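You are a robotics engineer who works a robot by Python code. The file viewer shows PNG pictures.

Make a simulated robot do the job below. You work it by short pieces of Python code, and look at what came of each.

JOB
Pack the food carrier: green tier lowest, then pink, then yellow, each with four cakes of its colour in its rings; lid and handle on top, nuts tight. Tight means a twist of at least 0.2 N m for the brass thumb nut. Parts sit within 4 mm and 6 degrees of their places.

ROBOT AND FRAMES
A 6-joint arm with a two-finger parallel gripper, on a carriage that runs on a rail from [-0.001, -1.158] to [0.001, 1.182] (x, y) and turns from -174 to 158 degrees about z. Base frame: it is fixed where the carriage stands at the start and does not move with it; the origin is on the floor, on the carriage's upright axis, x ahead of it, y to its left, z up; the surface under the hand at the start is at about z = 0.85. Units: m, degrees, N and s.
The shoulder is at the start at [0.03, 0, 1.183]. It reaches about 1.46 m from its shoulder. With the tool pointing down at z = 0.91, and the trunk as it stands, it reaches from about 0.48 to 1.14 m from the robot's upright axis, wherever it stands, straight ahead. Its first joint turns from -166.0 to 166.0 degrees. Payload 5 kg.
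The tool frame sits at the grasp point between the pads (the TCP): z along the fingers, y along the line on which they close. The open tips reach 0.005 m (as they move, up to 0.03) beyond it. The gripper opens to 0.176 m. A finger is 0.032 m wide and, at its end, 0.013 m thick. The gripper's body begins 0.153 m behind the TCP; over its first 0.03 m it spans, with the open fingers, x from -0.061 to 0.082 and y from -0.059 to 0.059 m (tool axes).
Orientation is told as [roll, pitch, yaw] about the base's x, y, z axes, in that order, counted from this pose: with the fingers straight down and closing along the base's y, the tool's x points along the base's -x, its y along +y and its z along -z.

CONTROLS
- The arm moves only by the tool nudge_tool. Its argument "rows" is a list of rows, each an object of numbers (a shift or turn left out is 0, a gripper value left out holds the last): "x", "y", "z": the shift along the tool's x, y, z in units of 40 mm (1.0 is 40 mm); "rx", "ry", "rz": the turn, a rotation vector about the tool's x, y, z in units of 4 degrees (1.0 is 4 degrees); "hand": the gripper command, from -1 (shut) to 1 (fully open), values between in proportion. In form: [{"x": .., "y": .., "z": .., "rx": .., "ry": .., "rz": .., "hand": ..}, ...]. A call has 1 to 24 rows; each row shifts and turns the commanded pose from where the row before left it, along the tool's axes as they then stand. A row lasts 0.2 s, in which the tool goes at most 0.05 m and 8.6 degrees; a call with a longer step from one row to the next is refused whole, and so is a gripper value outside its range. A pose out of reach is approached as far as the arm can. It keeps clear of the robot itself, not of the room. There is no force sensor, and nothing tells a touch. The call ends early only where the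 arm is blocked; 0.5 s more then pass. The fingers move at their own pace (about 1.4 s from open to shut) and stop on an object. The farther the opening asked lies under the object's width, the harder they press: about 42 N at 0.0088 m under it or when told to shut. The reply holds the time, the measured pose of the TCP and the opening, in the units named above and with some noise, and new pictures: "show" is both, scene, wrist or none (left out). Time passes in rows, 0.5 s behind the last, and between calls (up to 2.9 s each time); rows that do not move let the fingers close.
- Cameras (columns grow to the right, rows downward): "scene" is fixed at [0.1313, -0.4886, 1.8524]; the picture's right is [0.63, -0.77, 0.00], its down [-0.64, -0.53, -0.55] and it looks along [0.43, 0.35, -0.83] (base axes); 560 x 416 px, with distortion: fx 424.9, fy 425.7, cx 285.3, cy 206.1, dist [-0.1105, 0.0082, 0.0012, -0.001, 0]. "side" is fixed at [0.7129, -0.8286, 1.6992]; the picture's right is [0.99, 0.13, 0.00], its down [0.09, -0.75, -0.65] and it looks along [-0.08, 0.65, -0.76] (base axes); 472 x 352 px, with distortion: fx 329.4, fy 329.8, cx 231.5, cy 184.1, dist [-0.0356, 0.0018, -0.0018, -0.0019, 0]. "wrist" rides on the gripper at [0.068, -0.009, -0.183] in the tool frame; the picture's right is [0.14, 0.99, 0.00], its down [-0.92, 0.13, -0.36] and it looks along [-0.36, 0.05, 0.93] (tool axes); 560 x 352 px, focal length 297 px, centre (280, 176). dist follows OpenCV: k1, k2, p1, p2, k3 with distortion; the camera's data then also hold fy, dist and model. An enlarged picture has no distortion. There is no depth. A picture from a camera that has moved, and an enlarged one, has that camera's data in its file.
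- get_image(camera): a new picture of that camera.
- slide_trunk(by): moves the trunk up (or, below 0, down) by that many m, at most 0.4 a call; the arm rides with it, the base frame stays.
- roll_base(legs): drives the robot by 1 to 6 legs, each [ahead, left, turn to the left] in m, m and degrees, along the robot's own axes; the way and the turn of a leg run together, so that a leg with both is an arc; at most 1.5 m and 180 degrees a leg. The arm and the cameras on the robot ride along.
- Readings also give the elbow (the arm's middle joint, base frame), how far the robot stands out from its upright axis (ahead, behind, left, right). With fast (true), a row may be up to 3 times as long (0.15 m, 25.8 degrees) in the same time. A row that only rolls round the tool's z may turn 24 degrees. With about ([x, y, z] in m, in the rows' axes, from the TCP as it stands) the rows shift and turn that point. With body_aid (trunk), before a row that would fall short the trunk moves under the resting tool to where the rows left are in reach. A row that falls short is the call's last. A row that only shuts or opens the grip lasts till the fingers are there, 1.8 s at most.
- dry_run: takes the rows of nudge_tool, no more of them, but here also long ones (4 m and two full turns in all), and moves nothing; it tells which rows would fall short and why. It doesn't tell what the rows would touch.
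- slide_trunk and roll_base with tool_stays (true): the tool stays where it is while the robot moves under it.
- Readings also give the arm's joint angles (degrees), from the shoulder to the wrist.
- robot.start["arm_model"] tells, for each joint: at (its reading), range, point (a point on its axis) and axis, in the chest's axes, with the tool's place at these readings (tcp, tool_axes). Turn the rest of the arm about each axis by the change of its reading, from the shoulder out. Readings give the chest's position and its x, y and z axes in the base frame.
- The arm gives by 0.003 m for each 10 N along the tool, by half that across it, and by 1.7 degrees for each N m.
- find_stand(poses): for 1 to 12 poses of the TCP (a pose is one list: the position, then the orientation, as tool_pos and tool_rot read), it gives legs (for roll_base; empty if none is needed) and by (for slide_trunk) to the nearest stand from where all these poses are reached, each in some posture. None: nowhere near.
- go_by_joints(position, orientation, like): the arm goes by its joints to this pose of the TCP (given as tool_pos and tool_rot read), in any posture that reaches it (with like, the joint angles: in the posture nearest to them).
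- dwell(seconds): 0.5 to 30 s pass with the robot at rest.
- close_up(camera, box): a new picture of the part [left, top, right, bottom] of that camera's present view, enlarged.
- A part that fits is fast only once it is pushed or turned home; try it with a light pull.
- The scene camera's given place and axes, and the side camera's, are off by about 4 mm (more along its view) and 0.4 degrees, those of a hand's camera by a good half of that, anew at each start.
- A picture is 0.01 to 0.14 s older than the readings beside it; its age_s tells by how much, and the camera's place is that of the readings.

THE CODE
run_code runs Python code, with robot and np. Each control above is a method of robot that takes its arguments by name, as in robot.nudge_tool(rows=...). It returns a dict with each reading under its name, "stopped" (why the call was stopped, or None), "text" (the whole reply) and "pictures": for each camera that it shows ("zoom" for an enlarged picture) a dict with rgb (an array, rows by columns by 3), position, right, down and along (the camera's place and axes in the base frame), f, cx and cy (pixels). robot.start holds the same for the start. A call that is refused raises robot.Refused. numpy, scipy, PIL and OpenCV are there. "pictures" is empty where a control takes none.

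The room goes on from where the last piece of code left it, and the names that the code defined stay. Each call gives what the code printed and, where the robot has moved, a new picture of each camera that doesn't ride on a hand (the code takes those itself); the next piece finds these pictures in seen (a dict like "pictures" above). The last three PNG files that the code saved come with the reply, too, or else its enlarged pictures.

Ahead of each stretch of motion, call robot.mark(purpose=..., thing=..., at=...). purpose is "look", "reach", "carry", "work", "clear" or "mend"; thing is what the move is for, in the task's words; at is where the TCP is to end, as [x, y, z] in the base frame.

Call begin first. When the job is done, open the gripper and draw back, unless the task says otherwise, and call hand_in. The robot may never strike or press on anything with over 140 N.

Request:
begin()

```text
The code runs in /workdir/runs/start0.
clock: 0.0
tool_pos: [0.7554, -0.0236, 1.1192]
tool_rot: [0.0, 0.0, 0.0]
opening: 0.176
joint angles: [1.9, 28.3, 0.0, 103.8, 0.0, 47.9, -1.9]
elbow: [0.3769, -0.0121, 1.7346]
trunk travel left (down, up): [-0.15, 0.2]
robot x, y, heading: [-0.0069, 0.0003, 0.0]
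stands out: [0.817, 0.247, 1.413, 1.388]
chest position: [0.0001, 0.0009, 1.1824]
chest axes: [[1.0, 0.0, 0.0], [0.0, 1.0, 0.0], [0.0, 0.0, 1.0]]
at 0 s; pictures: scene, side
```

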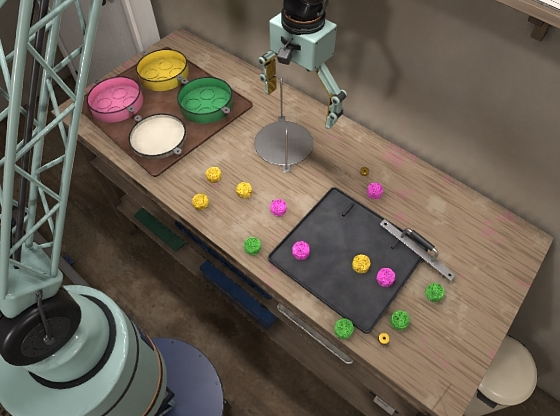

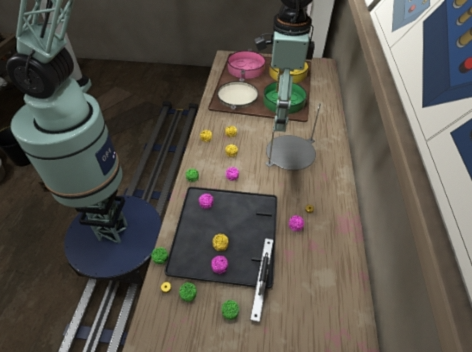

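```python
import numpy as np, cv2
from PIL import Image
print(robot.start.keys())
for k,v in robot.start.items():
    if k!='pictures': print(k, v)
for c,p in robot.start['pictures'].items():
    print(c, {k:(v if k!='rgb' else v.shape) for k,v in p.items()})
def save(p,name,scale=1):
    im=Image.fromarray(np.array(p['rgb']).astype(np.uint8))
    if scale!=1: im=im.resize((int(im.width*scale),int(im.height*scale)),Image.LANCZOS)
    im.save(name)
r=robot.close_up(camera='scene',box=[70,30,270,190]); z1=r['pictures']['zoom']; print({k:(v if k!='rgb' else v.shape) for k,v in z1.items()})
save(z1,'a.png')
r=robot.close_up(camera='scene',box=[230,60,350,180]); z2=r['pictures']['zoom']; save(z2,'b.png')
r=robot.close_up(camera='scene',box=[320,160,480,360]); z3=r['pictures']['zoom']; save(z3,'c.png')
```

```text
dict_keys(['stopped', 'text', 'clock', 'tool_pos', 'tool_rot', 'opening', 'joint angles', 'elbow', 'trunk travel left (down, up)', 'robot x, y, heading', 'stands out', 'chest position', 'chest axes', 'pictures', 'arm_model'])
stopped None
text clock: 0.0
tool_pos: [0.7554, -0.0236, 1.1192]
tool_rot: [0.0, 0.0, 0.0]
opening: 0.176
joint angles: [1.9, 28.3, 0.0, 103.8, 0.0, 47.9, -1.9]
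elbow: [0.3769, -0.0121, 1.7346]
trunk travel left (down, up): [-0.15, 0.2]
robot x, y, heading: [-0.0069, 0.0003, 0.0]
stands out: [0.817, 0.247, 1.413, 1.388]
chest position: [0.0001, 0.0009, 1.1824]
chest axes: [[1.0, 0.0, 0.0], [0.0, 1.0, 0.0], [0.0, 0.0, 1.0]]
clock 0.0
tool_pos [0.7554, -0.0236, 1.1192]
tool_rot [0.0, 0.0, 0.0]
opening 0.176
joint angles [1.9, 28.3, 0.0, 103.8, 0.0, 47.9, -1.9]
elbow [0.3769, -0.0121, 1.7346]
trunk travel left (down, up) [-0.15, 0.2]
robot x, y, heading [-0.0069, 0.0003, 0.0]
stands out [0.817, 0.247, 1.413, 1.388]
chest position [0.0001, 0.0009, 1.1824]
chest axes [[1.0, 0.0, 0.0], [0.0, 1.0, 0.0], [0.0, 0.0, 1.0]]
arm_model {'at': [1.89, 28.26, 0.0, 103.8, 0.0, 47.94, -1.89], 'range': [[-164.0, 164.0], [-84.0, 118.0], [0.0, 0.0], [2.0, 147.0], [-164.0, 164.0], [-115.0, 115.0], [-172.0, 172.0]], 'point': [[0.03, 0.0, -0.178], [0.03, 0.0, 0.0], [0.1222, -0.0031, 0.1717], [0.377, -0.0115, 0.5509], [0.5188, -0.0162, 0.4834], [0.7562, -0.024, 0.2692], [0.7562, -0.024, 0.1992]], 'axis': [[0.0, 0.0, -1.0], [0.0331, 0.9995, 0.0], [0.0, 0.0, 0.0], [0.0331, 0.9995, 0.0], [0.7421, -0.0245, -0.6699], [0.033, 0.9995, -0.0001], [0.0, -0.0001, -1.0]], 'slides': [False, False, False, False, False, False, False], 'tcp': [0.7562, -0.024, -0.0638], 'tool_axes': [[-1.0, 0.0, 0.0], [0.0, 1.0, -0.0001], [0.0, -0.0001, -1.0]]}
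scene {'position': array([ 0.1313, -0.4886,  1.8524]), 'right': array([ 0.6344, -0.773 ,  0.    ]), 'down': array([-0.6444, -0.5289, -0.5523]), 'along': array([ 0.4269,  0.3504, -0.8337]), 'f': 424.9, 'cx': 285.3, 'cy': 206.1, 'fy': 425.7, 'dist': array([-0.1105,  0.0082,  0.0012, -0.001 ,  0.    ]), 'model': 'radial', 'age_s': 0.042, 'rgb': (416, 560, 3)}
wrist {'position': array([ 0.6888, -0.034 ,  1.3031]), 'right': array([-0.1385,  0.9904,  0.0011]), 'down': array([0.9233, 0.1287, 0.3619]), 'along': array([ 0.3582,  0.0512, -0.9322]), 'f': 296.6, 'cx': 280.0, 'cy': 176.0, 'age_s': 0.047, 'rgb': (352, 560, 3)}
side {'position': array([ 0.7129, -0.8286,  1.6992]), 'right': array([0.9921, 0.1251, 0.    ]), 'down': array([ 0.0948, -0.752 , -0.6524]), 'along': array([-0.0816,  0.6472, -0.7579]), 'f': 329.4, 'cx': 231.5, 'cy': 184.1, 'fy': 329.8, 'dist': array([-0.0356,  0.0018, -0.0018, -0.0019,  0.    ]), 'model': 'radial', 'age_s': 0.033, 'rgb': (352, 472, 3)}
{'position': array([ 0.1313, -0.4886,  1.8524]), 'right': array([ 0.6344, -0.773 ,  0.    ]), 'down': array([-0.6444, -0.5289, -0.5523]), 'along': array([ 0.4269,  0.3504, -0.8337]), 'f': 1037.9, 'cx': 575.3, 'cy': 452.8, 'age_s': 0.042, 'rgb': (414, 560, 3)}
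at 0 s; pictures: a.png, b.png, c.png
```

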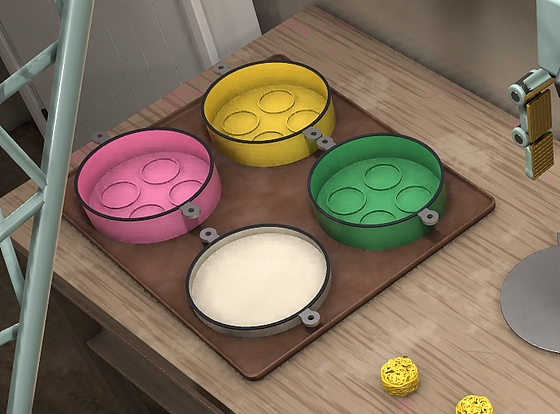

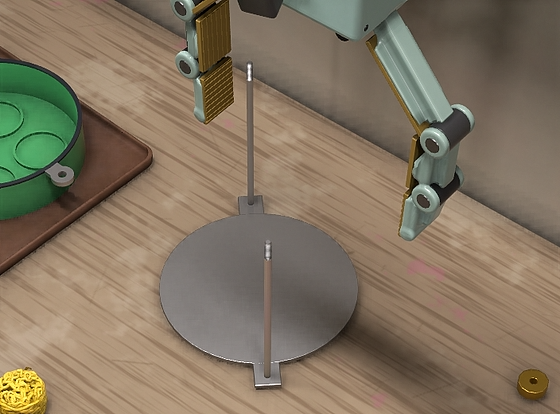

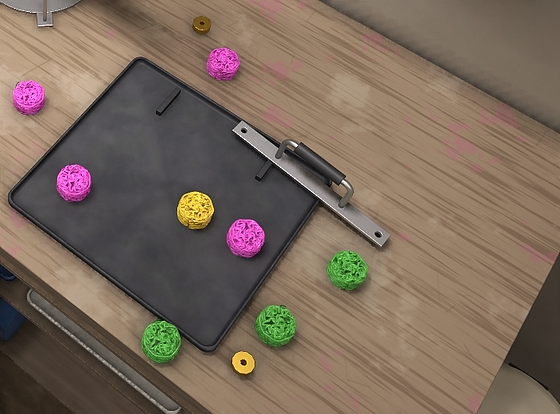

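```python
save(robot.start['pictures']['wrist'],'a.png',2)
r=robot.close_up(camera='side',box=[200,40,330,130]); z4=r['pictures']['zoom']; save(z4,'b.png',2)
r=robot.close_up(camera='side',box=[140,180,330,330]); z5=r['pictures']['zoom']; save(z5,'c.png',2)
```

```text
at 0 s; pictures: a.png, b.png, c.png
```

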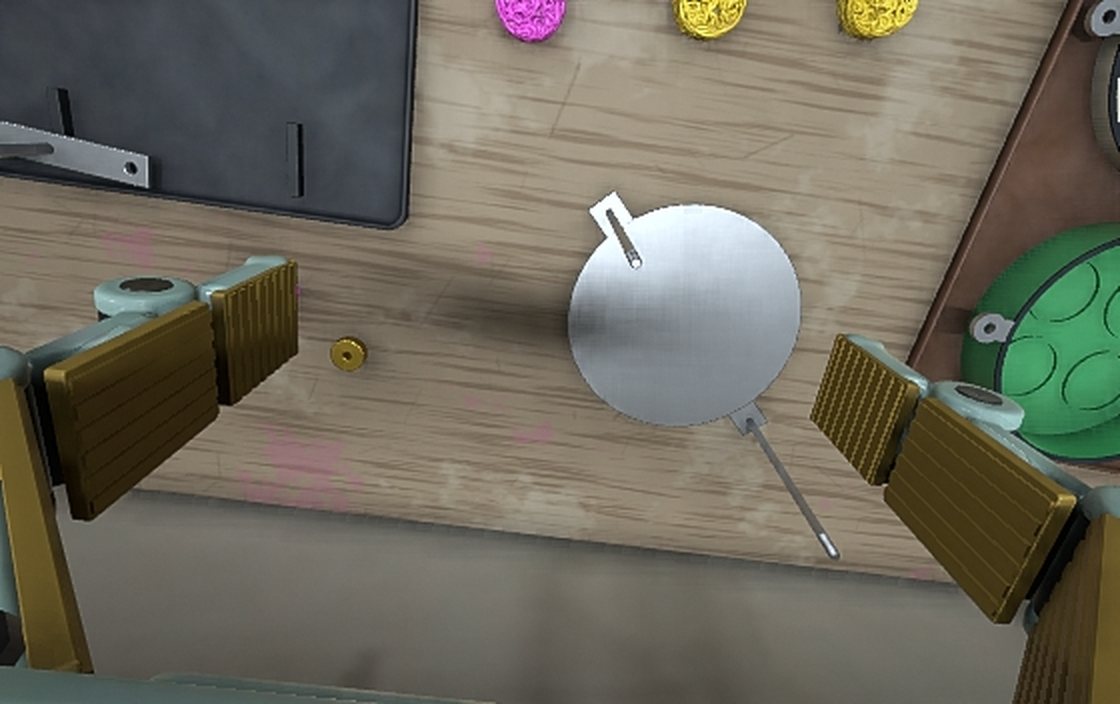

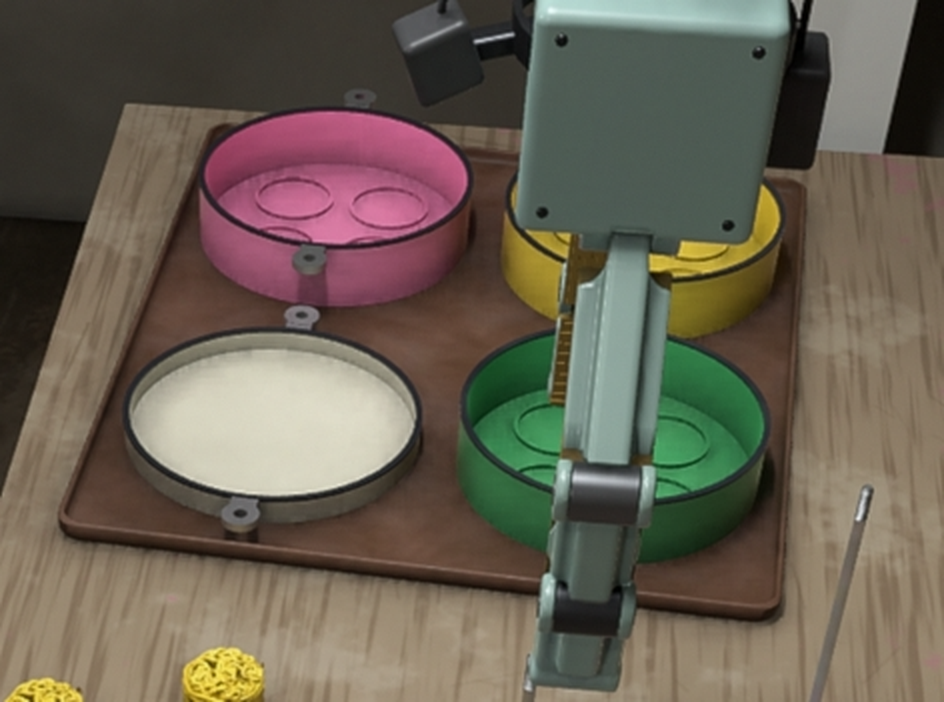

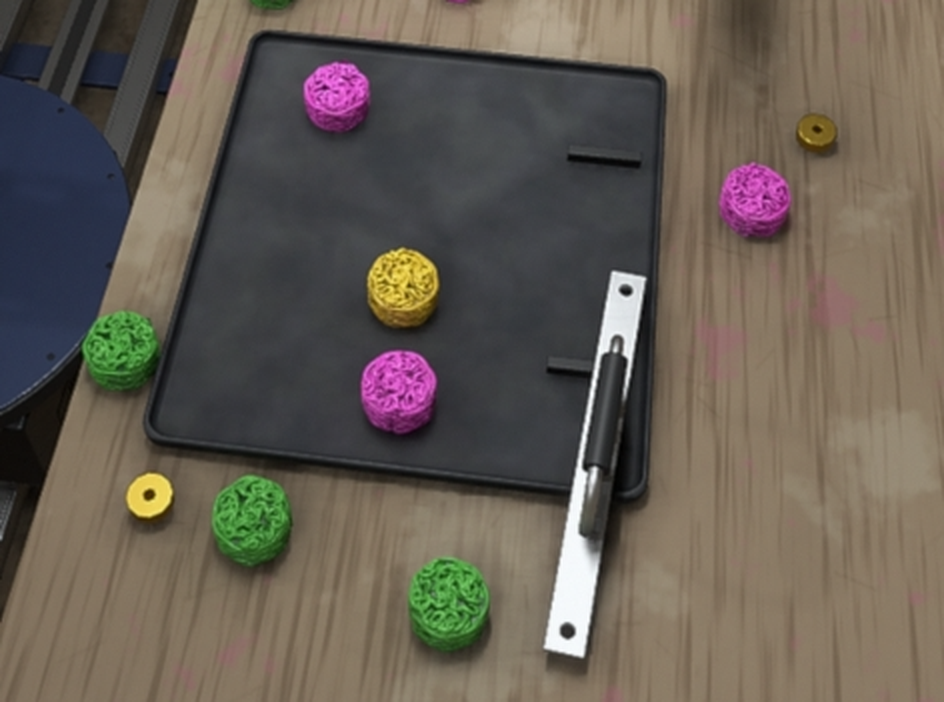

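```python
from scipy.spatial.transform import Rotation as Rot
from scipy.optimize import least_squares
def ray(p,u,v):
    f=p['f']; fy=p.get('fy',f)
    x=(u-p['cx'])/f; y=(v-p['cy'])/fy
    if 'dist' in p and p['dist'] is not None:
        K=np.array([[f,0,p['cx']],[0,fy,p['cy']],[0,0,1]])
        x,y=cv2.undistortPoints(np.array([[[u,v]]],float),K,np.array(p['dist'],float)).ravel()
    d=x*np.array(p['right'])+y*np.array(p['down'])+np.array(p['along'])
    return np.array(p['position']),d/np.linalg.norm(d)
def onz(p,u,v,z):
    o,d=ray(p,u,v); return o+d*(z-o[2])/d[2]
def proj(p,P):
    P=np.atleast_2d(P)-np.array(p['position'])
    x=P@np.array(p['right']);y=P@np.array(p['down']);z=P@np.array(p['along'])
    x=x/z;y=y/z
    if 'dist' in p and p['dist'] is not None:
        k1,k2,p1,p2,k3=p['dist']; r2=x*x+y*y; R=1+k1*r2+k2*r2*r2+k3*r2**3
        x,y=x*R+2*p1*x*y+p2*(r2+2*x*x), y*R+p1*(r2+2*y*y)+2*p2*x*y
    return np.stack([x*p['f']+p['cx'],y*p.get('fy',p['f'])+p['cy']],1)
def tri(*obs):
    A=np.zeros((3,3));b=np.zeros(3);rs=[]
    for p,u,v in obs:
        o,d=ray(p,u,v);M=np.eye(3)-np.outer(d,d);A+=M;b+=M@o;rs.append((o,M))
    P=np.linalg.solve(A,b)
    return P,[round(float(np.linalg.norm(M@(P-o)))*1000,1) for o,M in rs]
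def zoom(cam,box):
    return robot.close_up(camera=cam,box=[int(b) for b in box])['pictures']['zoom']
def zoomat(cam,P,half=45,pic=None):
    p=pic or robot.get_image(camera=cam)['pictures'][cam]
    u,v=proj(p,P)[0]; H,W=p['rgb'].shape[:2]
    hw=half; hh=half*H/W
    u=np.clip(u,hw,W-hw); v=np.clip(v,hh,H-hh)
    return zoom(cam,[round(u-hw),round(v-hh),round(u+hw),round(v+hh)])
np.set_printoptions(precision=4,suppress=True,linewidth=150)
S0=robot.start['pictures']
zA=zoom('scene',[370,205,463,290]); save(zA,'a.png',2)
zB=zoom('side',[215,232,310,326]); save(zB,'b.png',2)
zC=zoom('side',[255,95,345,180]); save(zC,'c.png',2)
print(zA['rgb'].shape,zB['rgb'].shape,zC['rgb'].shape)
```

```text
(414, 560, 3) (351, 472, 3) (351, 472, 3)
at 0 s; pictures: a.png, b.png, c.png
```

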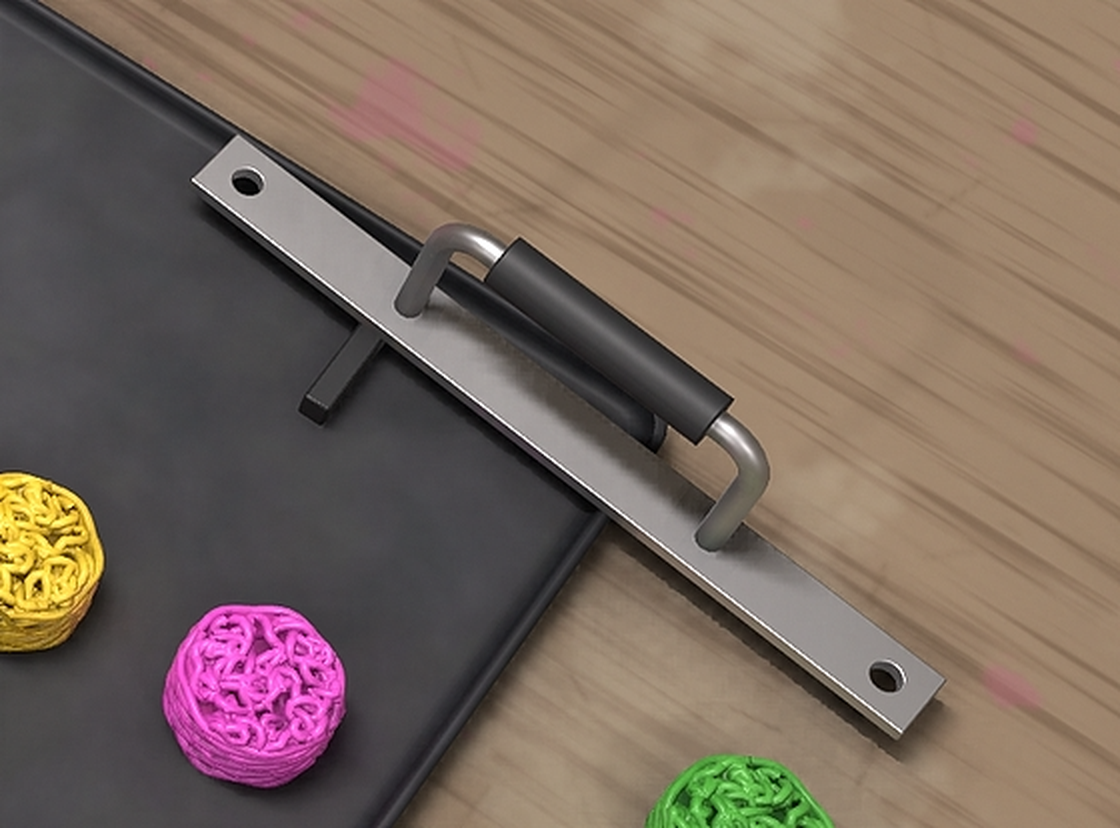

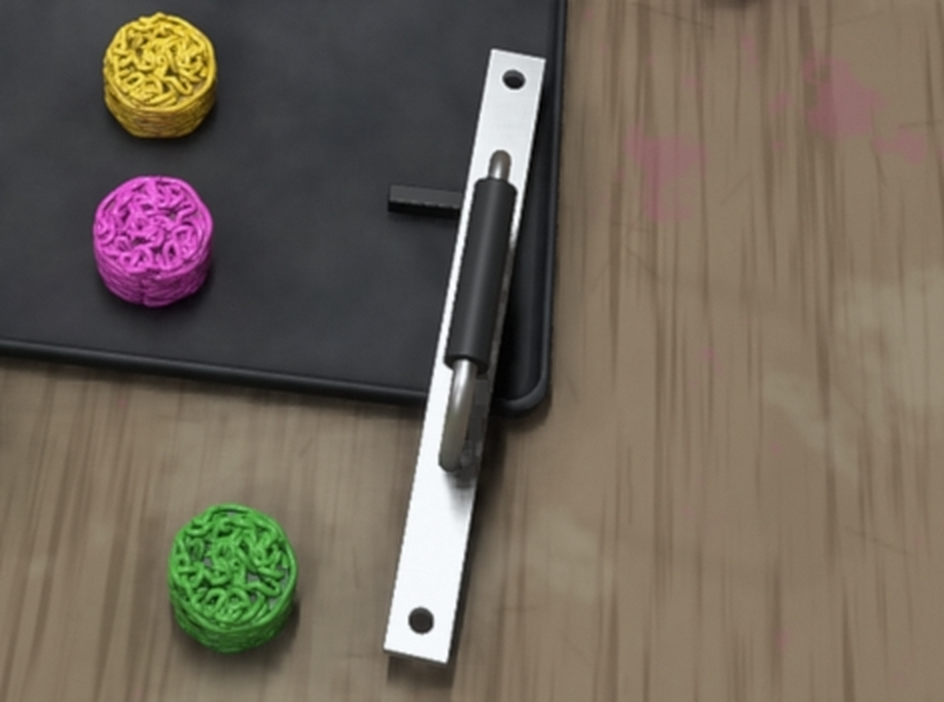

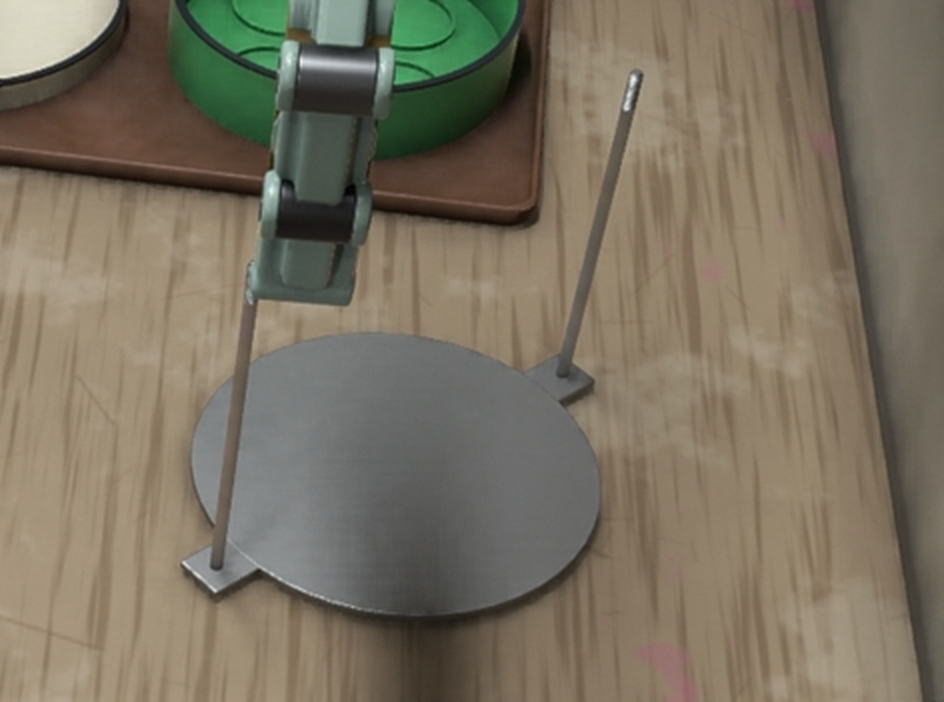

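```python
zD=zoom('scene',[235,70,335,180]); save(zD,'a.png',2)
zE=zoom('wrist',[270,85,440,290]); save(zE,'b.png',2)
zF=zoom('wrist',[140,155,220,205]); save(zF,'c.png',2)
for z in (zD,zE,zF): print({k:(v if k!='rgb' else v.shape) for k,v in z.items()})
```

```text
{'position': array([ 0.1313, -0.4886,  1.8524]), 'right': array([ 0.6344, -0.773 ,  0.    ]), 'down': array([-0.6444, -0.5289, -0.5523]), 'along': array([ 0.4269,  0.3504, -0.8337]), 'f': 1571.7, 'cx': 280.7, 'cy': 509.9, 'age_s': 0.042, 'rgb': (414, 560, 3)}
{'position': array([ 0.6888, -0.034 ,  1.3031]), 'right': array([-0.1385,  0.9904,  0.0011]), 'down': array([0.9233, 0.1287, 0.3619]), 'along': array([ 0.3582,  0.0512, -0.9322]), 'f': 509.3, 'cx': 151.2, 'cy': 156.3, 'age_s': 0.047, 'rgb': (352, 560, 3)}
{'position': array([ 0.6888, -0.034 ,  1.3031]), 'right': array([-0.1385,  0.9904,  0.0011]), 'down': array([0.9233, 0.1287, 0.3619]), 'along': array([ 0.3582,  0.0512, -0.9322]), 'f': 2076.2, 'cx': 980.0, 'cy': 148.0, 'age_s': 0.047, 'rgb': (352, 560, 3)}
at 0 s; pictures: a.png, b.png, c.png
```

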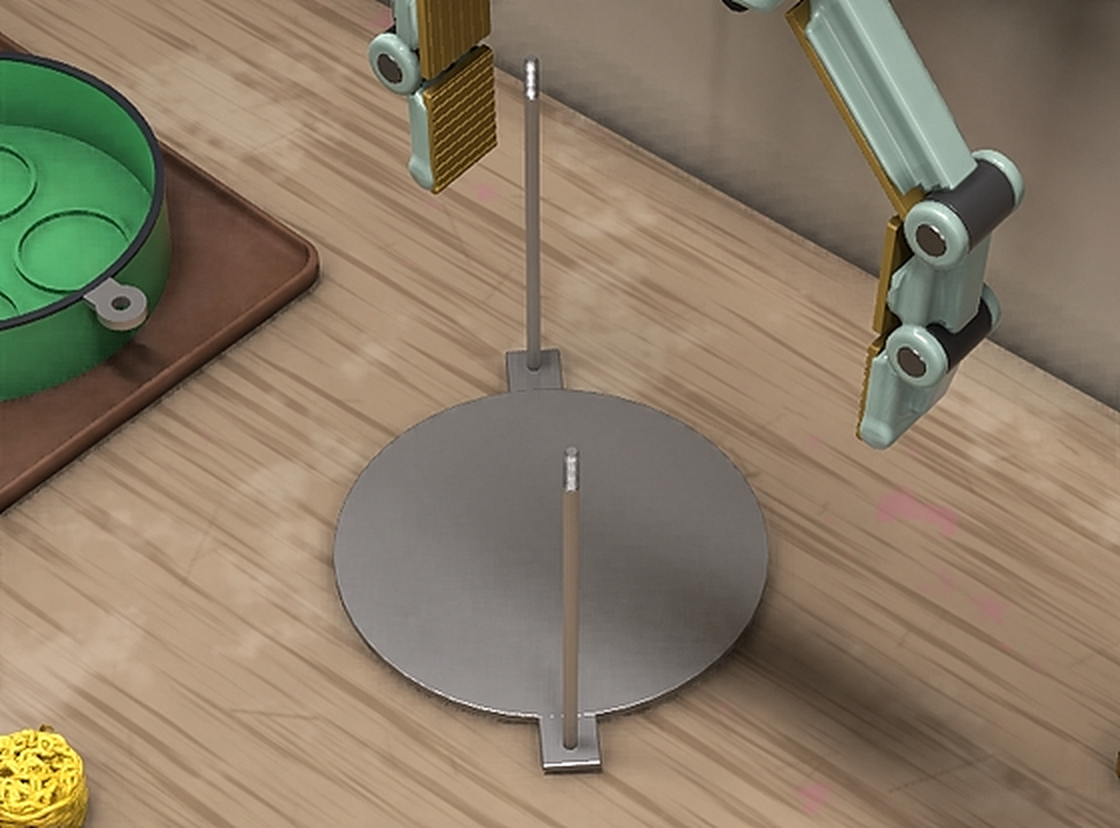

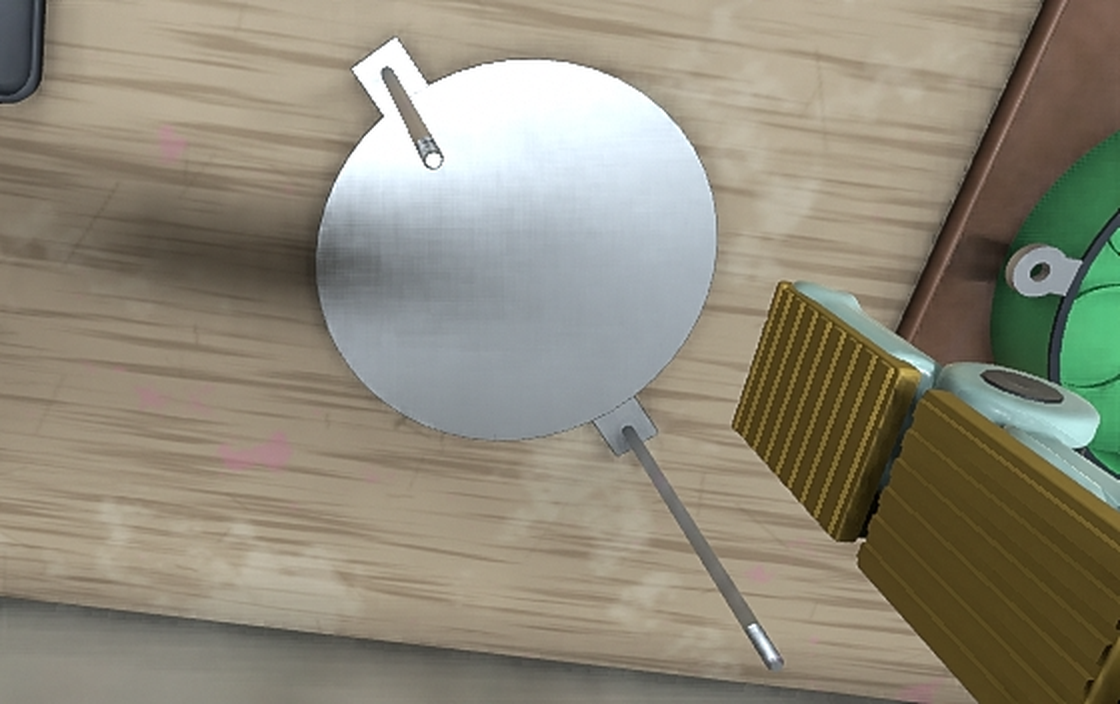

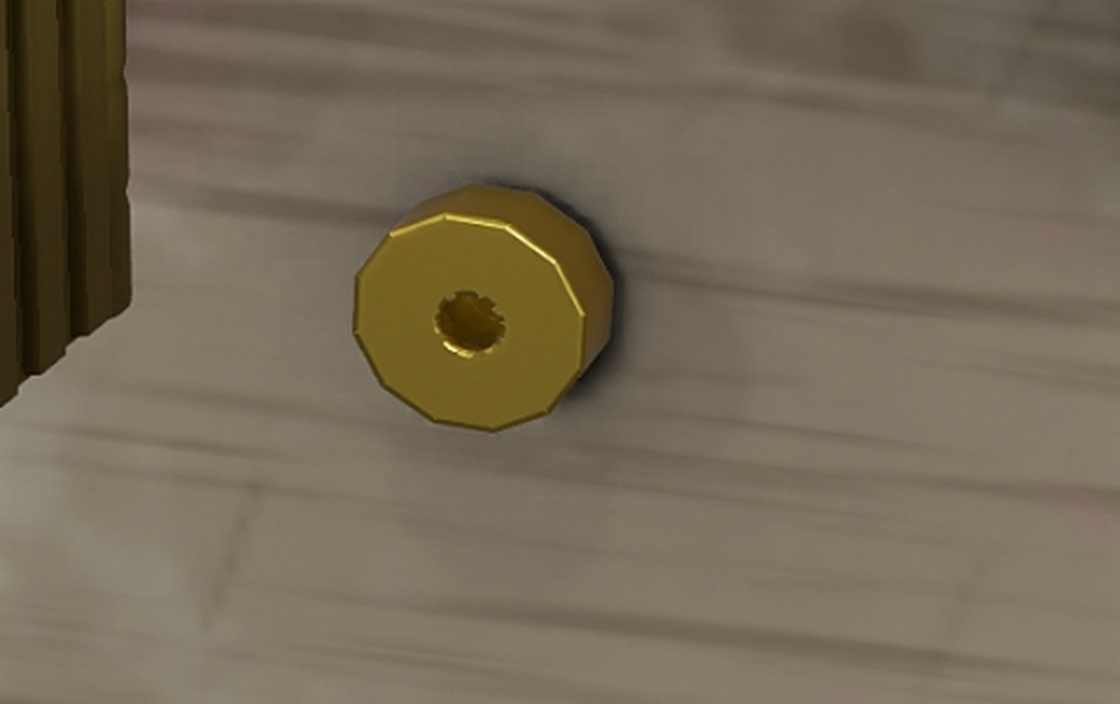

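```python
def h(p,u,v,s=2): return (p,u/s,v/s)
pts={}
pts['rodN_base']=[h(zD,571,746),h(zC,217,566),h(zE,387,73)]
pts['rodF_base']=[h(zD,533,368),h(zC,564,374),h(zE,628,431)]
pts['rodN_top']=[h(zD,571.5,452),h(zE,433,160)]
pts['rodF_top']=[h(zD,531,61),h(zC,636.5,73),h(zE,777,665)]
pts['hole1']=[h(zA,248,181),h(zB,513.5,79)]
pts['hole2']=[h(zA,887,677),h(zB,421,620.5)]
pts['nut1']=[h(zF,469,322),h(z5,817,129),(z3,201,21.5)]
pts['nut2']=[h(z5,149,495),(z3,243.5,362)]
pts['gear1']=[h(zD,121,303),h(zE,1039,270)]
pts['grip1']=[h(zA,502,260),h(zB,496,189)]
pts['grip2']=[h(zA,716,421),h(zB,466,362)]
for k,o in pts.items(): print(k,*tri(*o))
sc=S0['scene']; sd=S0['side']
cak={'y1':((213,173),(231,130)),'y2':((200,200),(206,134)),'y3':((244,189),(231,149)),'p1':((278,206),(232,172)),'g1':((253,244),(192,173)),'p2':((301,249),(206,199)),'y4':((361,262),(220,240)),'p3':((386,276),(219,263)),'g2':((344,327),(160,254)),'g3':((401,318),(188,290)),'g4':((435,291),(230,308)),'p4':((375,189),(296,221))}
for k,(a,b) in cak.items(): print(k,*tri((sc,*a),(sd,*b)))
```

```text
rodN_base [0.7463 0.0113 0.8521] [2.5, 2.7, 0.4]
rodF_base [0.9021 0.1602 0.8501] [2.3, 3.4, 1.2]
rodN_top [0.7456 0.0108 1.0258] [0.1, 0.1]
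rodF_top [0.9015 0.1593 1.0201] [1.8, 4.1, 2.3]
hole1 [ 0.7595 -0.3255  0.8706] [3.2, 3.2]
hole2 [ 0.7395 -0.5365  0.8653] [3.0, 3.0]
nut1 [ 0.8839 -0.1768  0.8631] [0.9, 4.8, 5.0]
nut2 [ 0.4966 -0.4903  0.8638] [2.9, 2.9]
gear1 [0.7815 0.2879 0.9035] [0.1, 0.1]
grip1 [ 0.7532 -0.3985  0.9149] [3.1, 3.1]
grip2 [ 0.7465 -0.4658  0.915 ] [2.6, 2.6]
y1 [0.5882 0.1605 0.8674] [3.4, 3.4]
y2 [0.4964 0.1203 0.8703] [2.3, 2.3]
y3 [0.602  0.0492 0.8712] [2.7, 2.7]
p1 [ 0.6197 -0.0622  0.8695] [2.9, 2.9]
g1 [ 0.4855 -0.0895  0.8746] [2.1, 2.1]
p2 [ 0.5527 -0.1957  0.8763] [2.0, 2.0]
y4 [ 0.6195 -0.338   0.8767] [2.9, 2.9]
p3 [ 0.6276 -0.4091  0.875 ] [3.3, 3.3]
g2 [ 0.4574 -0.4008  0.8695] [2.4, 2.4]
g3 [ 0.5588 -0.4957  0.8741] [2.8, 2.8]
g4 [ 0.6732 -0.5271  0.8703] [3.1, 3.1]
p4 [ 0.8384 -0.2404  0.8719] [3.4, 3.4]
at 0 s; pictures: none, as the robot has not moved
```

```python
zG=zoom('scene',[165,65,258,135]); save(zG,'a.png',2)
zL=zoom('scene',[112,100,205,170]); save(zL,'b.png',2)
zP=zoom('scene',[72,62,165,132]); save(zP,'c.png',2)
```

```text
at 0 s; pictures: a.png, b.png, c.png
```

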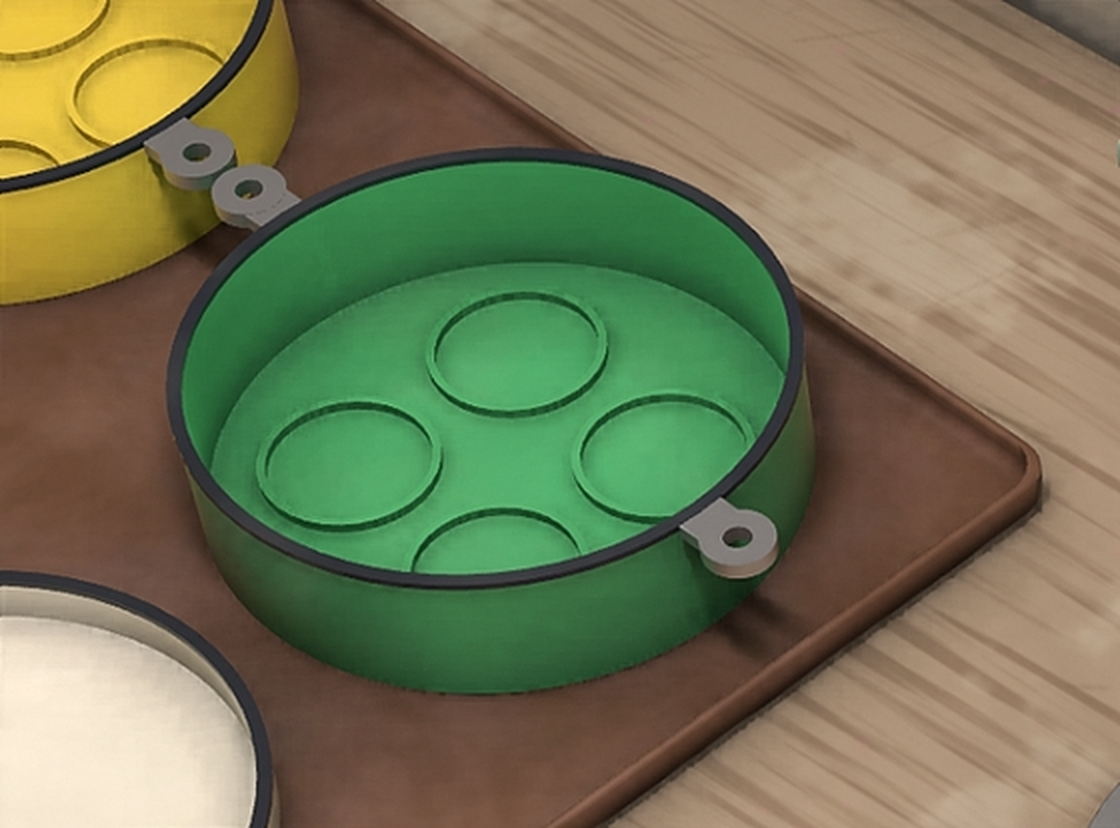

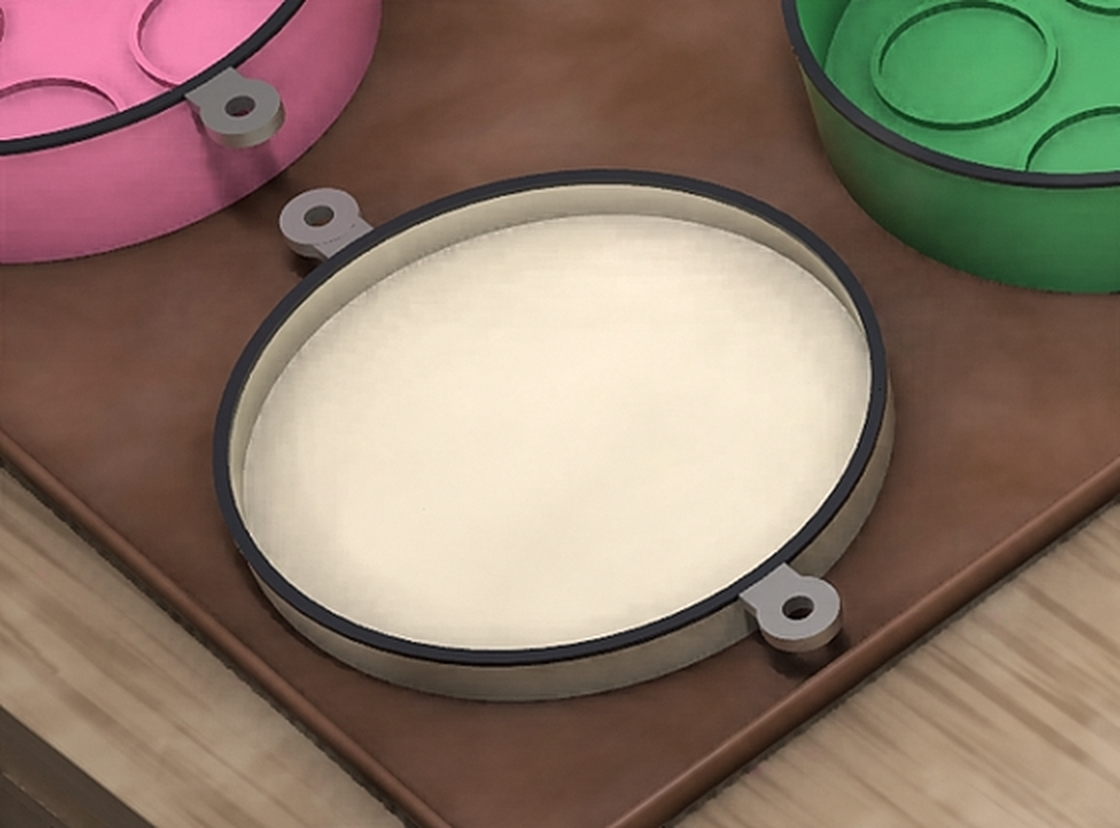

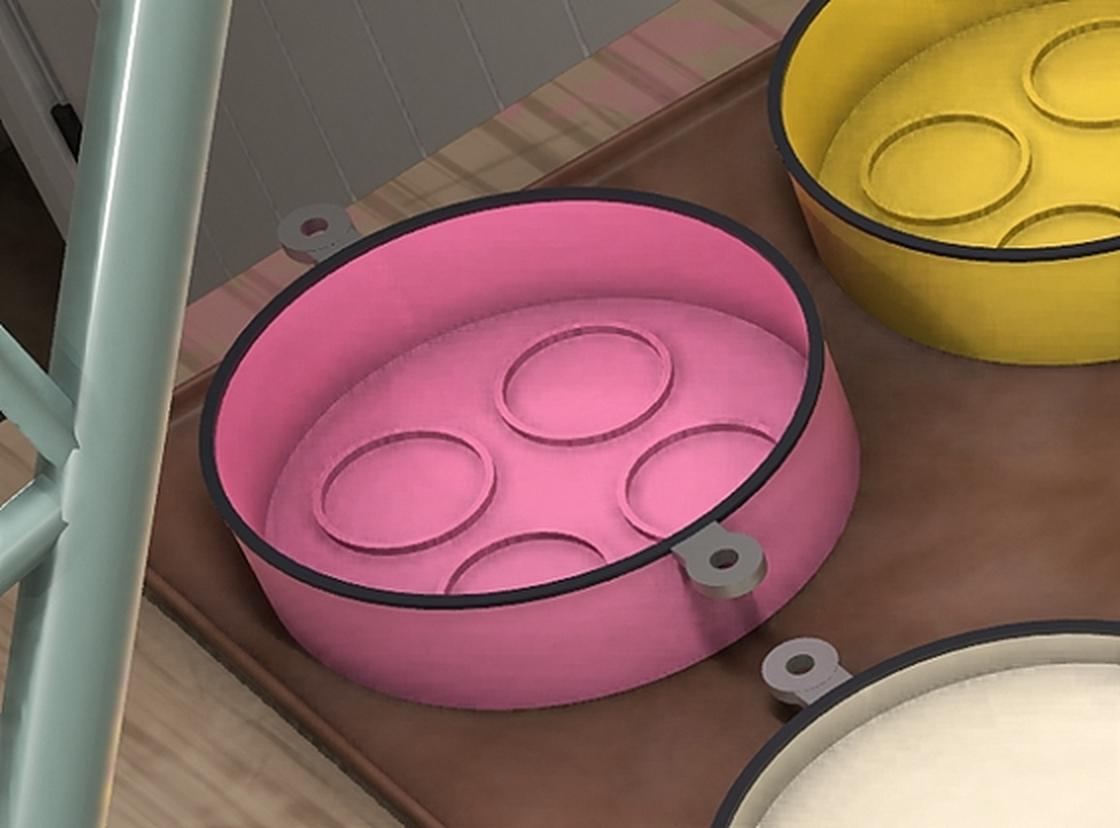

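```python
zY=zoom('scene',[117,35,210,105]); save(zY,'a.png',2)
zS1=zoom('side',[207,45,285,115]); save(zS1,'b.png',2)
zW=zoom('wrist',[460,95,560,245]); save(zW,'c.png',2)
```

```text
at 0 s; pictures: a.png, b.png, c.png
```

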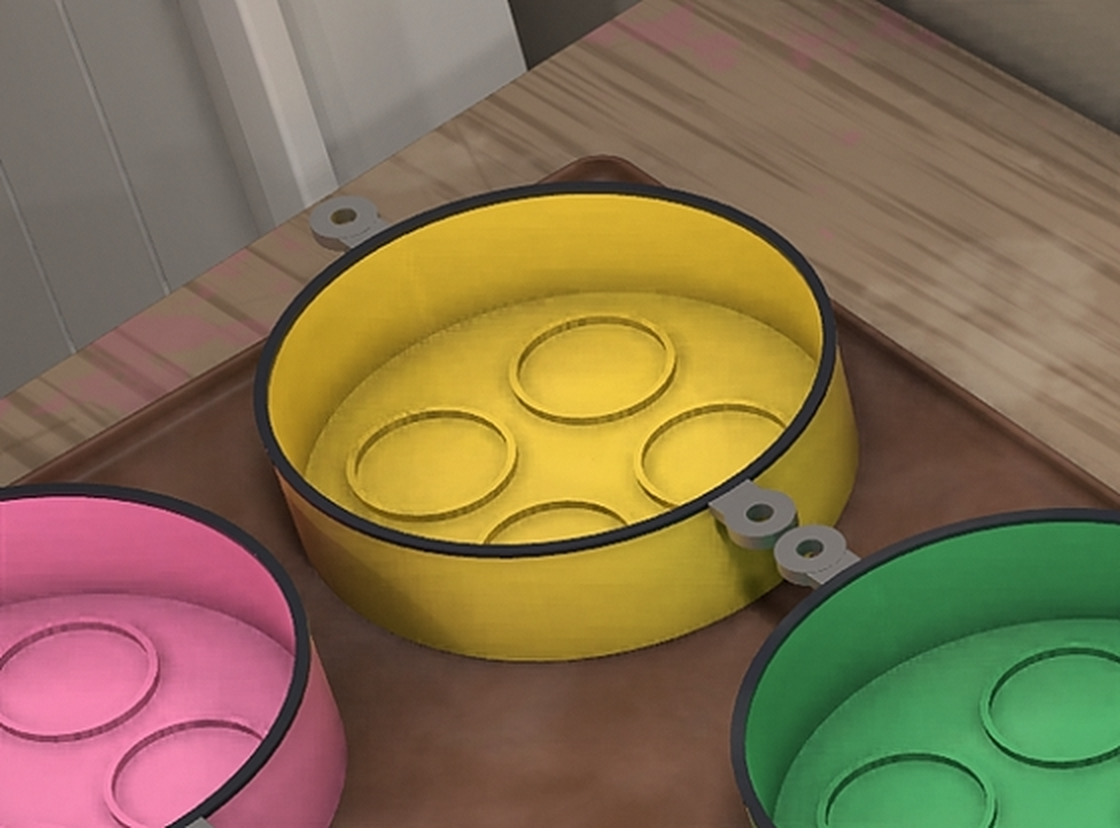

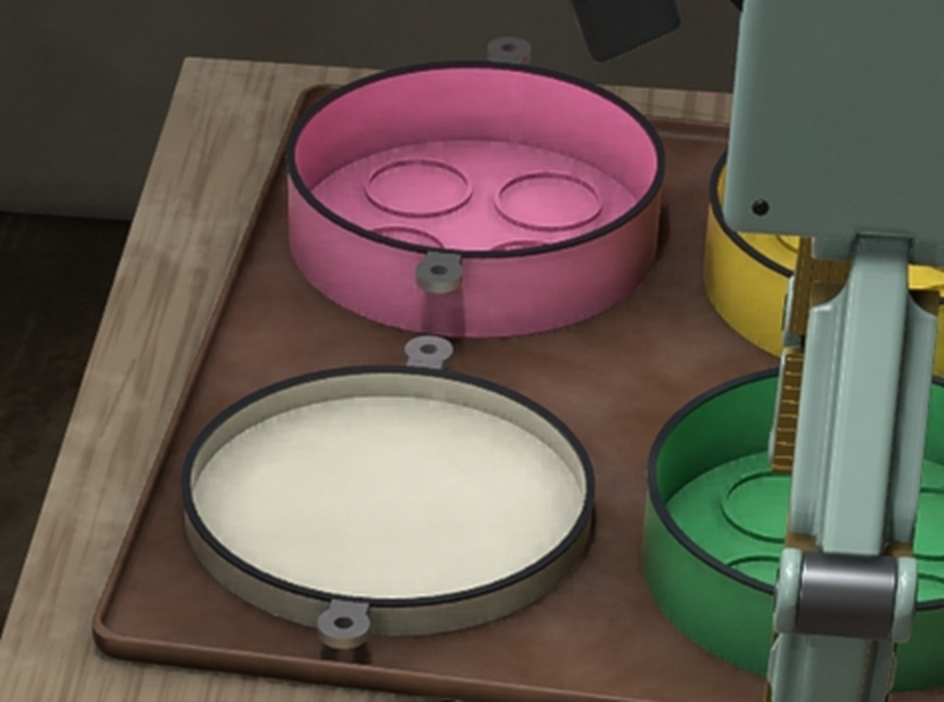

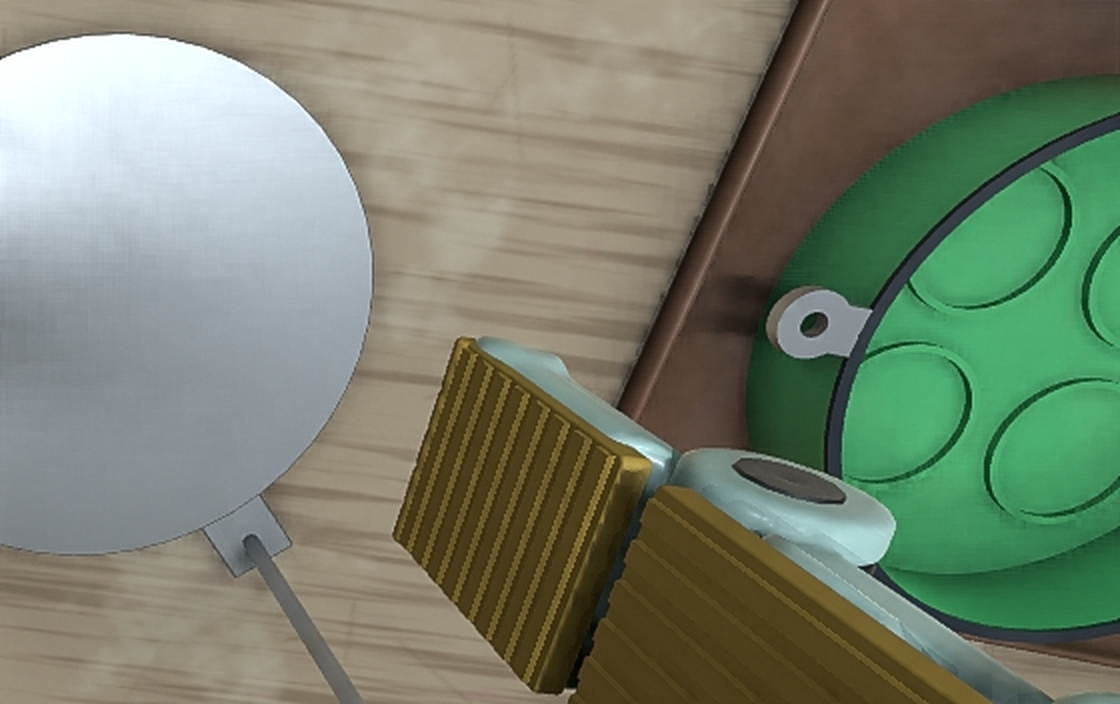

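```python
wr=S0['wrist']
obs={}
def add(n,cam,p,u,v,s=2,sig=0.6): obs.setdefault(n,[]).append((cam,p,u/s,v/s,sig))
for n,L in {
 'rodN_base':[('scene',zD,571,744),('side',zC,217.5,565),('wrist',zE,387,73)],
 'rodF_base':[('scene',zD,533,367),('side',zC,564,373),('wrist',zE,628,431)],
 'rodN_top':[('scene',zD,571.5,452),('wrist',zE,433,160)],
 'rodF_top':[('scene',zD,531,61),('side',zC,636.5,73),('wrist',zE,777,665)],
 'hole1':[('scene',zA,248,181),('side',zB,513.5,79),('wrist',wr,131,168)],
 'hole2':[('scene',zA,887,677),('side',zB,421,620.5)],
 'nut1':[('wrist',zF,469,322),('side',z5,817,129),('scene',z3,402,43)],
 'nut2':[('side',z5,149,495),('scene',z3,487,724)],
 'gN':[('scene',zG,738,537),('wrist',zW,813,323)],
 'pN':[('scene',zP,724,558),('side',zS1,439,270)],
 'pF':[('scene',zP,314,227),('side',zS1,508,47)],
 'lN':[('scene',zL,797,606),('side',zS1,343,622),('wrist',wr,1109,16)],
 'lF':[('scene',zL,319,214),('side',zS1,428,349)],
 'tabN1':[('scene',zD,544,767),('side',zC,181,564),('wrist',zE,397,37)],
 'tabN2':[('scene',zD,601,765),('side',zC,216,590),('wrist',zE,352,69)],
 'tabF1':[('scene',zD,506,351),('wrist',zE,658,433)],
 'tabF2':[('scene',zD,559,349),('side',zC,594,379),('wrist',zE,617,457)],
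 'hc1':[('scene',zA,192,179),('side',zB,492,50)],
 'hc2':[('scene',zA,237,134),('side',zB,546,58),('wrist',wr,149,187)],
 'hc3':[('scene',zA,946,681),('side',zB,447,661)],
 'hc4':[('scene',zA,900,734),('side',zB,385,650)],
}.items():
    for cam,p,u,v in L: add(n,cam,p,u,v)
def adj(p,d):
    q=dict(p); R=Rot.from_rotvec(d[3:6]).as_matrix()
    q['position']=np.array(p['position'])+d[:3]
    for k in('right','down','along'): q[k]=R@np.array(p[k])
    return q
names=list(obs)
X0=np.array([tri(*[(p,u,v) for c,p,u,v,s in obs[n]])[0] for n in names])
ci={'scene':0,'side':1,'wrist':2}
def res(x):
    D=x[:18].reshape(3,6); X=dict(zip(names,x[18:].reshape(-1,3))); r=[]
    for n in names:
        for c,p,u,v,s in obs[n]: r+=list((proj(adj(p,D[ci[c]]),X[n])[0]-[u,v])/s)
    for i,(a,b) in enumerate([(.003,.3),(.003,.3),(.0017,.17)]):
        r+=list(D[i,:3]/a)+list(D[i,3:]/np.radians(b))
    w=1/.0003
    r+=list((X['rodN_base']-X['rodN_top'])[:2]*w)+list((X['rodF_base']-X['rodF_top'])[:2]*w)
    for a,b in[('rodN_base','rodF_base'),('rodN_top','rodF_top'),('nut1','nut2'),('pN','pF'),('pN','gN'),('lN','lF'),('tabN1','tabF1'),('tabN2','tabF2')]:
        r.append((X[a][2]-X[b][2])*w)
    return np.array(r)
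sol=least_squares(res,np.r_[np.zeros(18),X0.ravel()],loss='soft_l1')
D=sol.x[:18].reshape(3,6); X=dict(zip(names,sol.x[18:].reshape(-1,3)))
print(D[:,:3]*1000,np.degrees(D[:,3:]), np.sqrt(np.mean(sol.fun**2)))
for n in names: print(n,X[n])
for a,b in[('rodN_top','rodF_top'),('hole1','hole2'),('pN','pF'),('lN','lF')]:
    d=X[b]-X[a]; print(a,np.linalg.norm(d),np.degrees(np.arctan2(d[1],d[0])),(X[a]+X[b])/2)
```

```text
[[-0.5326 -0.3065  0.2673]
 [ 0.3734  2.0602  2.4492]
 [ 0.0494 -0.4638 -0.7612]] [[-0.0039  0.0413 -0.0625]
 [ 0.1049 -0.0672  0.0266]
 [-0.0422  0.0212 -0.0038]] 0.5328618430081814
rodN_base [0.7456 0.0102 0.8576]
rodF_base [0.8992 0.1565 0.8576]
rodN_top [0.7456 0.0102 1.0248]
rodF_top [0.8992 0.1565 1.0248]
hole1 [ 0.7592 -0.3245  0.8733]
hole2 [ 0.7392 -0.5351  0.8672]
nut1 [ 0.8826 -0.1771  0.8663]
nut2 [ 0.4963 -0.489   0.8662]
gN [0.7818 0.2875 0.9021]
pN [0.5941 0.5363 0.9021]
pF [0.6072 0.7479 0.9022]
lN [0.579  0.3013 0.876 ]
lF [0.5927 0.5129 0.876 ]
tabN1 [0.7302 0.0118 0.856 ]
tabN2 [ 0.7457 -0.0051  0.8579]
tabF1 [0.8992 0.1724 0.856 ]
tabF2 [0.9137 0.1543 0.8579]
hc1 [ 0.75   -0.312   0.8729]
hc2 [ 0.771  -0.3136  0.873 ]
hc3 [ 0.7486 -0.5475  0.8667]
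hc4 [ 0.728  -0.5454  0.8648]
rodN_top 0.21218926954161238 43.61602578461754 [0.8224 0.0833 1.0248]
hole1 0.21165376111740733 -95.42910178309087 [ 0.7492 -0.4298  0.8703]
pN 0.21203776583600323 86.4725557951869 [0.6007 0.6421 0.9022]
lN 0.2120153491655771 86.28399587409649 [0.5858 0.4071 0.876 ]
at 0 s; pictures: none, as the robot has not moved
```

```python
def A(p,cam): return adj(p,D[ci[cam]])
def circ_fit(p,uv,z,s=2):
    P=np.array([onz(p,u/s,v/s,z) for u,v in uv])[:,:2]
    f=lambda x:np.linalg.norm(P-x[:2],axis=1)-x[2]
    so=least_squares(f,np.r_[P.mean(0),0.05]); return so.x,np.abs(so.fun).max()
G=A(zG,'scene')
gF=onz(G,249/2,188/2,.9021); gN=onz(G,738/2,537/2,.9021); print('green',gN,gF,np.linalg.norm(gN-gF),(gN+gF)/2,np.degrees(np.arctan2(*(gF-gN)[1::-1])))
Y=A(zY,'scene')
yF=onz(Y,344/2,216/2,.9021); yN=onz(Y,758/2,513/2,.9021); print('yellow',yN,yF,np.linalg.norm(yN-yF),(yN+yF)/2,np.degrees(np.arctan2(*(yF-yN)[1::-1])))
print('rim outer',circ_fit(G,[(167,395),(200,292),(300,205),(520,148),(700,184),(804,340),(450,582),(250,533)],.9025))
print('rim inner',circ_fit(G,[(182,395),(520,160),(789,340),(450,574),(700,200)],.9025))
for z in(.852,.855,.858,.861):
    print(z,'bottom outer',circ_fit(G,[(215,555),(300,650),(480,693),(650,655),(815,455)],z),'floor',circ_fit(G,[(212,465),(300,335),(530,262),(700,295),(785,372)],z))
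for nm,uv in {'r1':[(426,358),(520,292),(607,347),(515,417)],'r2':[(256,470),(355,401),(442,455),(340,532)],'r3':[(572,460),(670,394),(650,521),(745,420)]}.items():
    print(nm,circ_fit(G,uv,.862))
print('hole',circ_fit(G,[(722,538),(753,536),(738,526),(738,548)],.9021),'ear',circ_fit(G,[(778,535),(738,567),(700,545),(745,508)],.9021))
print('disc',circ_fit(A(zE,'wrist'),[(316,265),(525,58),(717,230),(495,440),(380,395),(660,110)],.857))
print('nut',circ_fit(A(zF,'wrist'),[(354,330),(390,236),(446,214),(507,226),(557,263),(586,317),(582,372),(547,414),(492,431),(433,421),(383,385),(357,275)],.866), circ_fit(A(zF,'wrist'),[(434,322),(505,322),(469,290),(469,356)],.866))
print('hhole',circ_fit(A(zA,'scene'),[(869,677),(906,677),(887,660),(887,693)],.867))
print('rodtop',circ_fit(A(zE,'wrist'),[(423,160),(443,160),(433,151),(433,169)],1.0248))
```

```text
green [0.7818 0.2876 0.9021] [0.7958 0.4997 0.9021] 0.21261363353483667 [0.7888 0.3937 0.9021] 86.22984366221026
yellow [0.7965 0.5236 0.9021] [0.8109 0.7354 0.9021] 0.21226394419240732 [0.8037 0.6295 0.9021] 86.1149919803804
rim outer (array([0.7887, 0.3928, 0.0908]), np.float64(0.0014471358899237896))
rim inner (array([0.7883, 0.3925, 0.0864]), np.float64(0.0010749689586120326))
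0.852 bottom outer (array([0.7932, 0.3997, 0.0898]), np.float64(0.000617915339793898)) floor (array([0.796 , 0.4027, 0.088 ]), np.float64(0.0004833958661261545))
0.855 bottom outer (array([0.7912, 0.397 , 0.0895]), np.float64(0.0006160628290562548)) floor (array([0.794 , 0.4   , 0.0877]), np.float64(0.00048194664574428836))
0.858 bottom outer (array([0.7892, 0.3943, 0.0893]), np.float64(0.0006142103201472876)) floor (array([0.792 , 0.3973, 0.0875]), np.float64(0.00048049742529819583))
0.861 bottom outer (array([0.7872, 0.3917, 0.089 ]), np.float64(0.0006123578097517596)) floor (array([0.79  , 0.3947, 0.0872]), np.float64(0.00047904820464694797))
r1 (array([0.8233, 0.425 , 0.0271]), np.float64(0.00016804799844041818))
r2 (array([0.7584, 0.429 , 0.0273]), np.float64(0.00017585771564928784))
r3 (array([0.8198, 0.36  , 0.0269]), np.float64(0.00030522100853661027))
hole (array([0.7817, 0.2877, 0.0043]), np.float64(1.860656609909122e-05)) ear (array([0.7818, 0.2874, 0.0113]), np.float64(0.00037372741116250587))
disc (array([0.8218, 0.0833, 0.0915]), np.float64(0.0008915700759800083))
nut (array([ 0.883 , -0.1771,  0.0132]), np.float64(0.00014588314520986266)) (array([ 0.8829, -0.1771,  0.004 ]), np.float64(1.5772780242884893e-05))
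hhole (array([ 0.7395, -0.5351,  0.0048]), np.float64(3.2281888635685325e-05))
rodtop (array([0.7456, 0.01  , 0.0026]), np.float64(0.00012026014971611544))
at 0 s; pictures: none, as the robot has not moved
```

```python
zH=zoom('scene',[240,0,370,135]); save(zH,'a.png',2)
zH2=zoom('side',[245,10,335,140]); save(zH2,'b.png',2)
zH3=zoom('scene',[180,150,300,265]); save(zH3,'c.png',2)
```

```text
at 0 s; pictures: a.png, b.png, c.png
```

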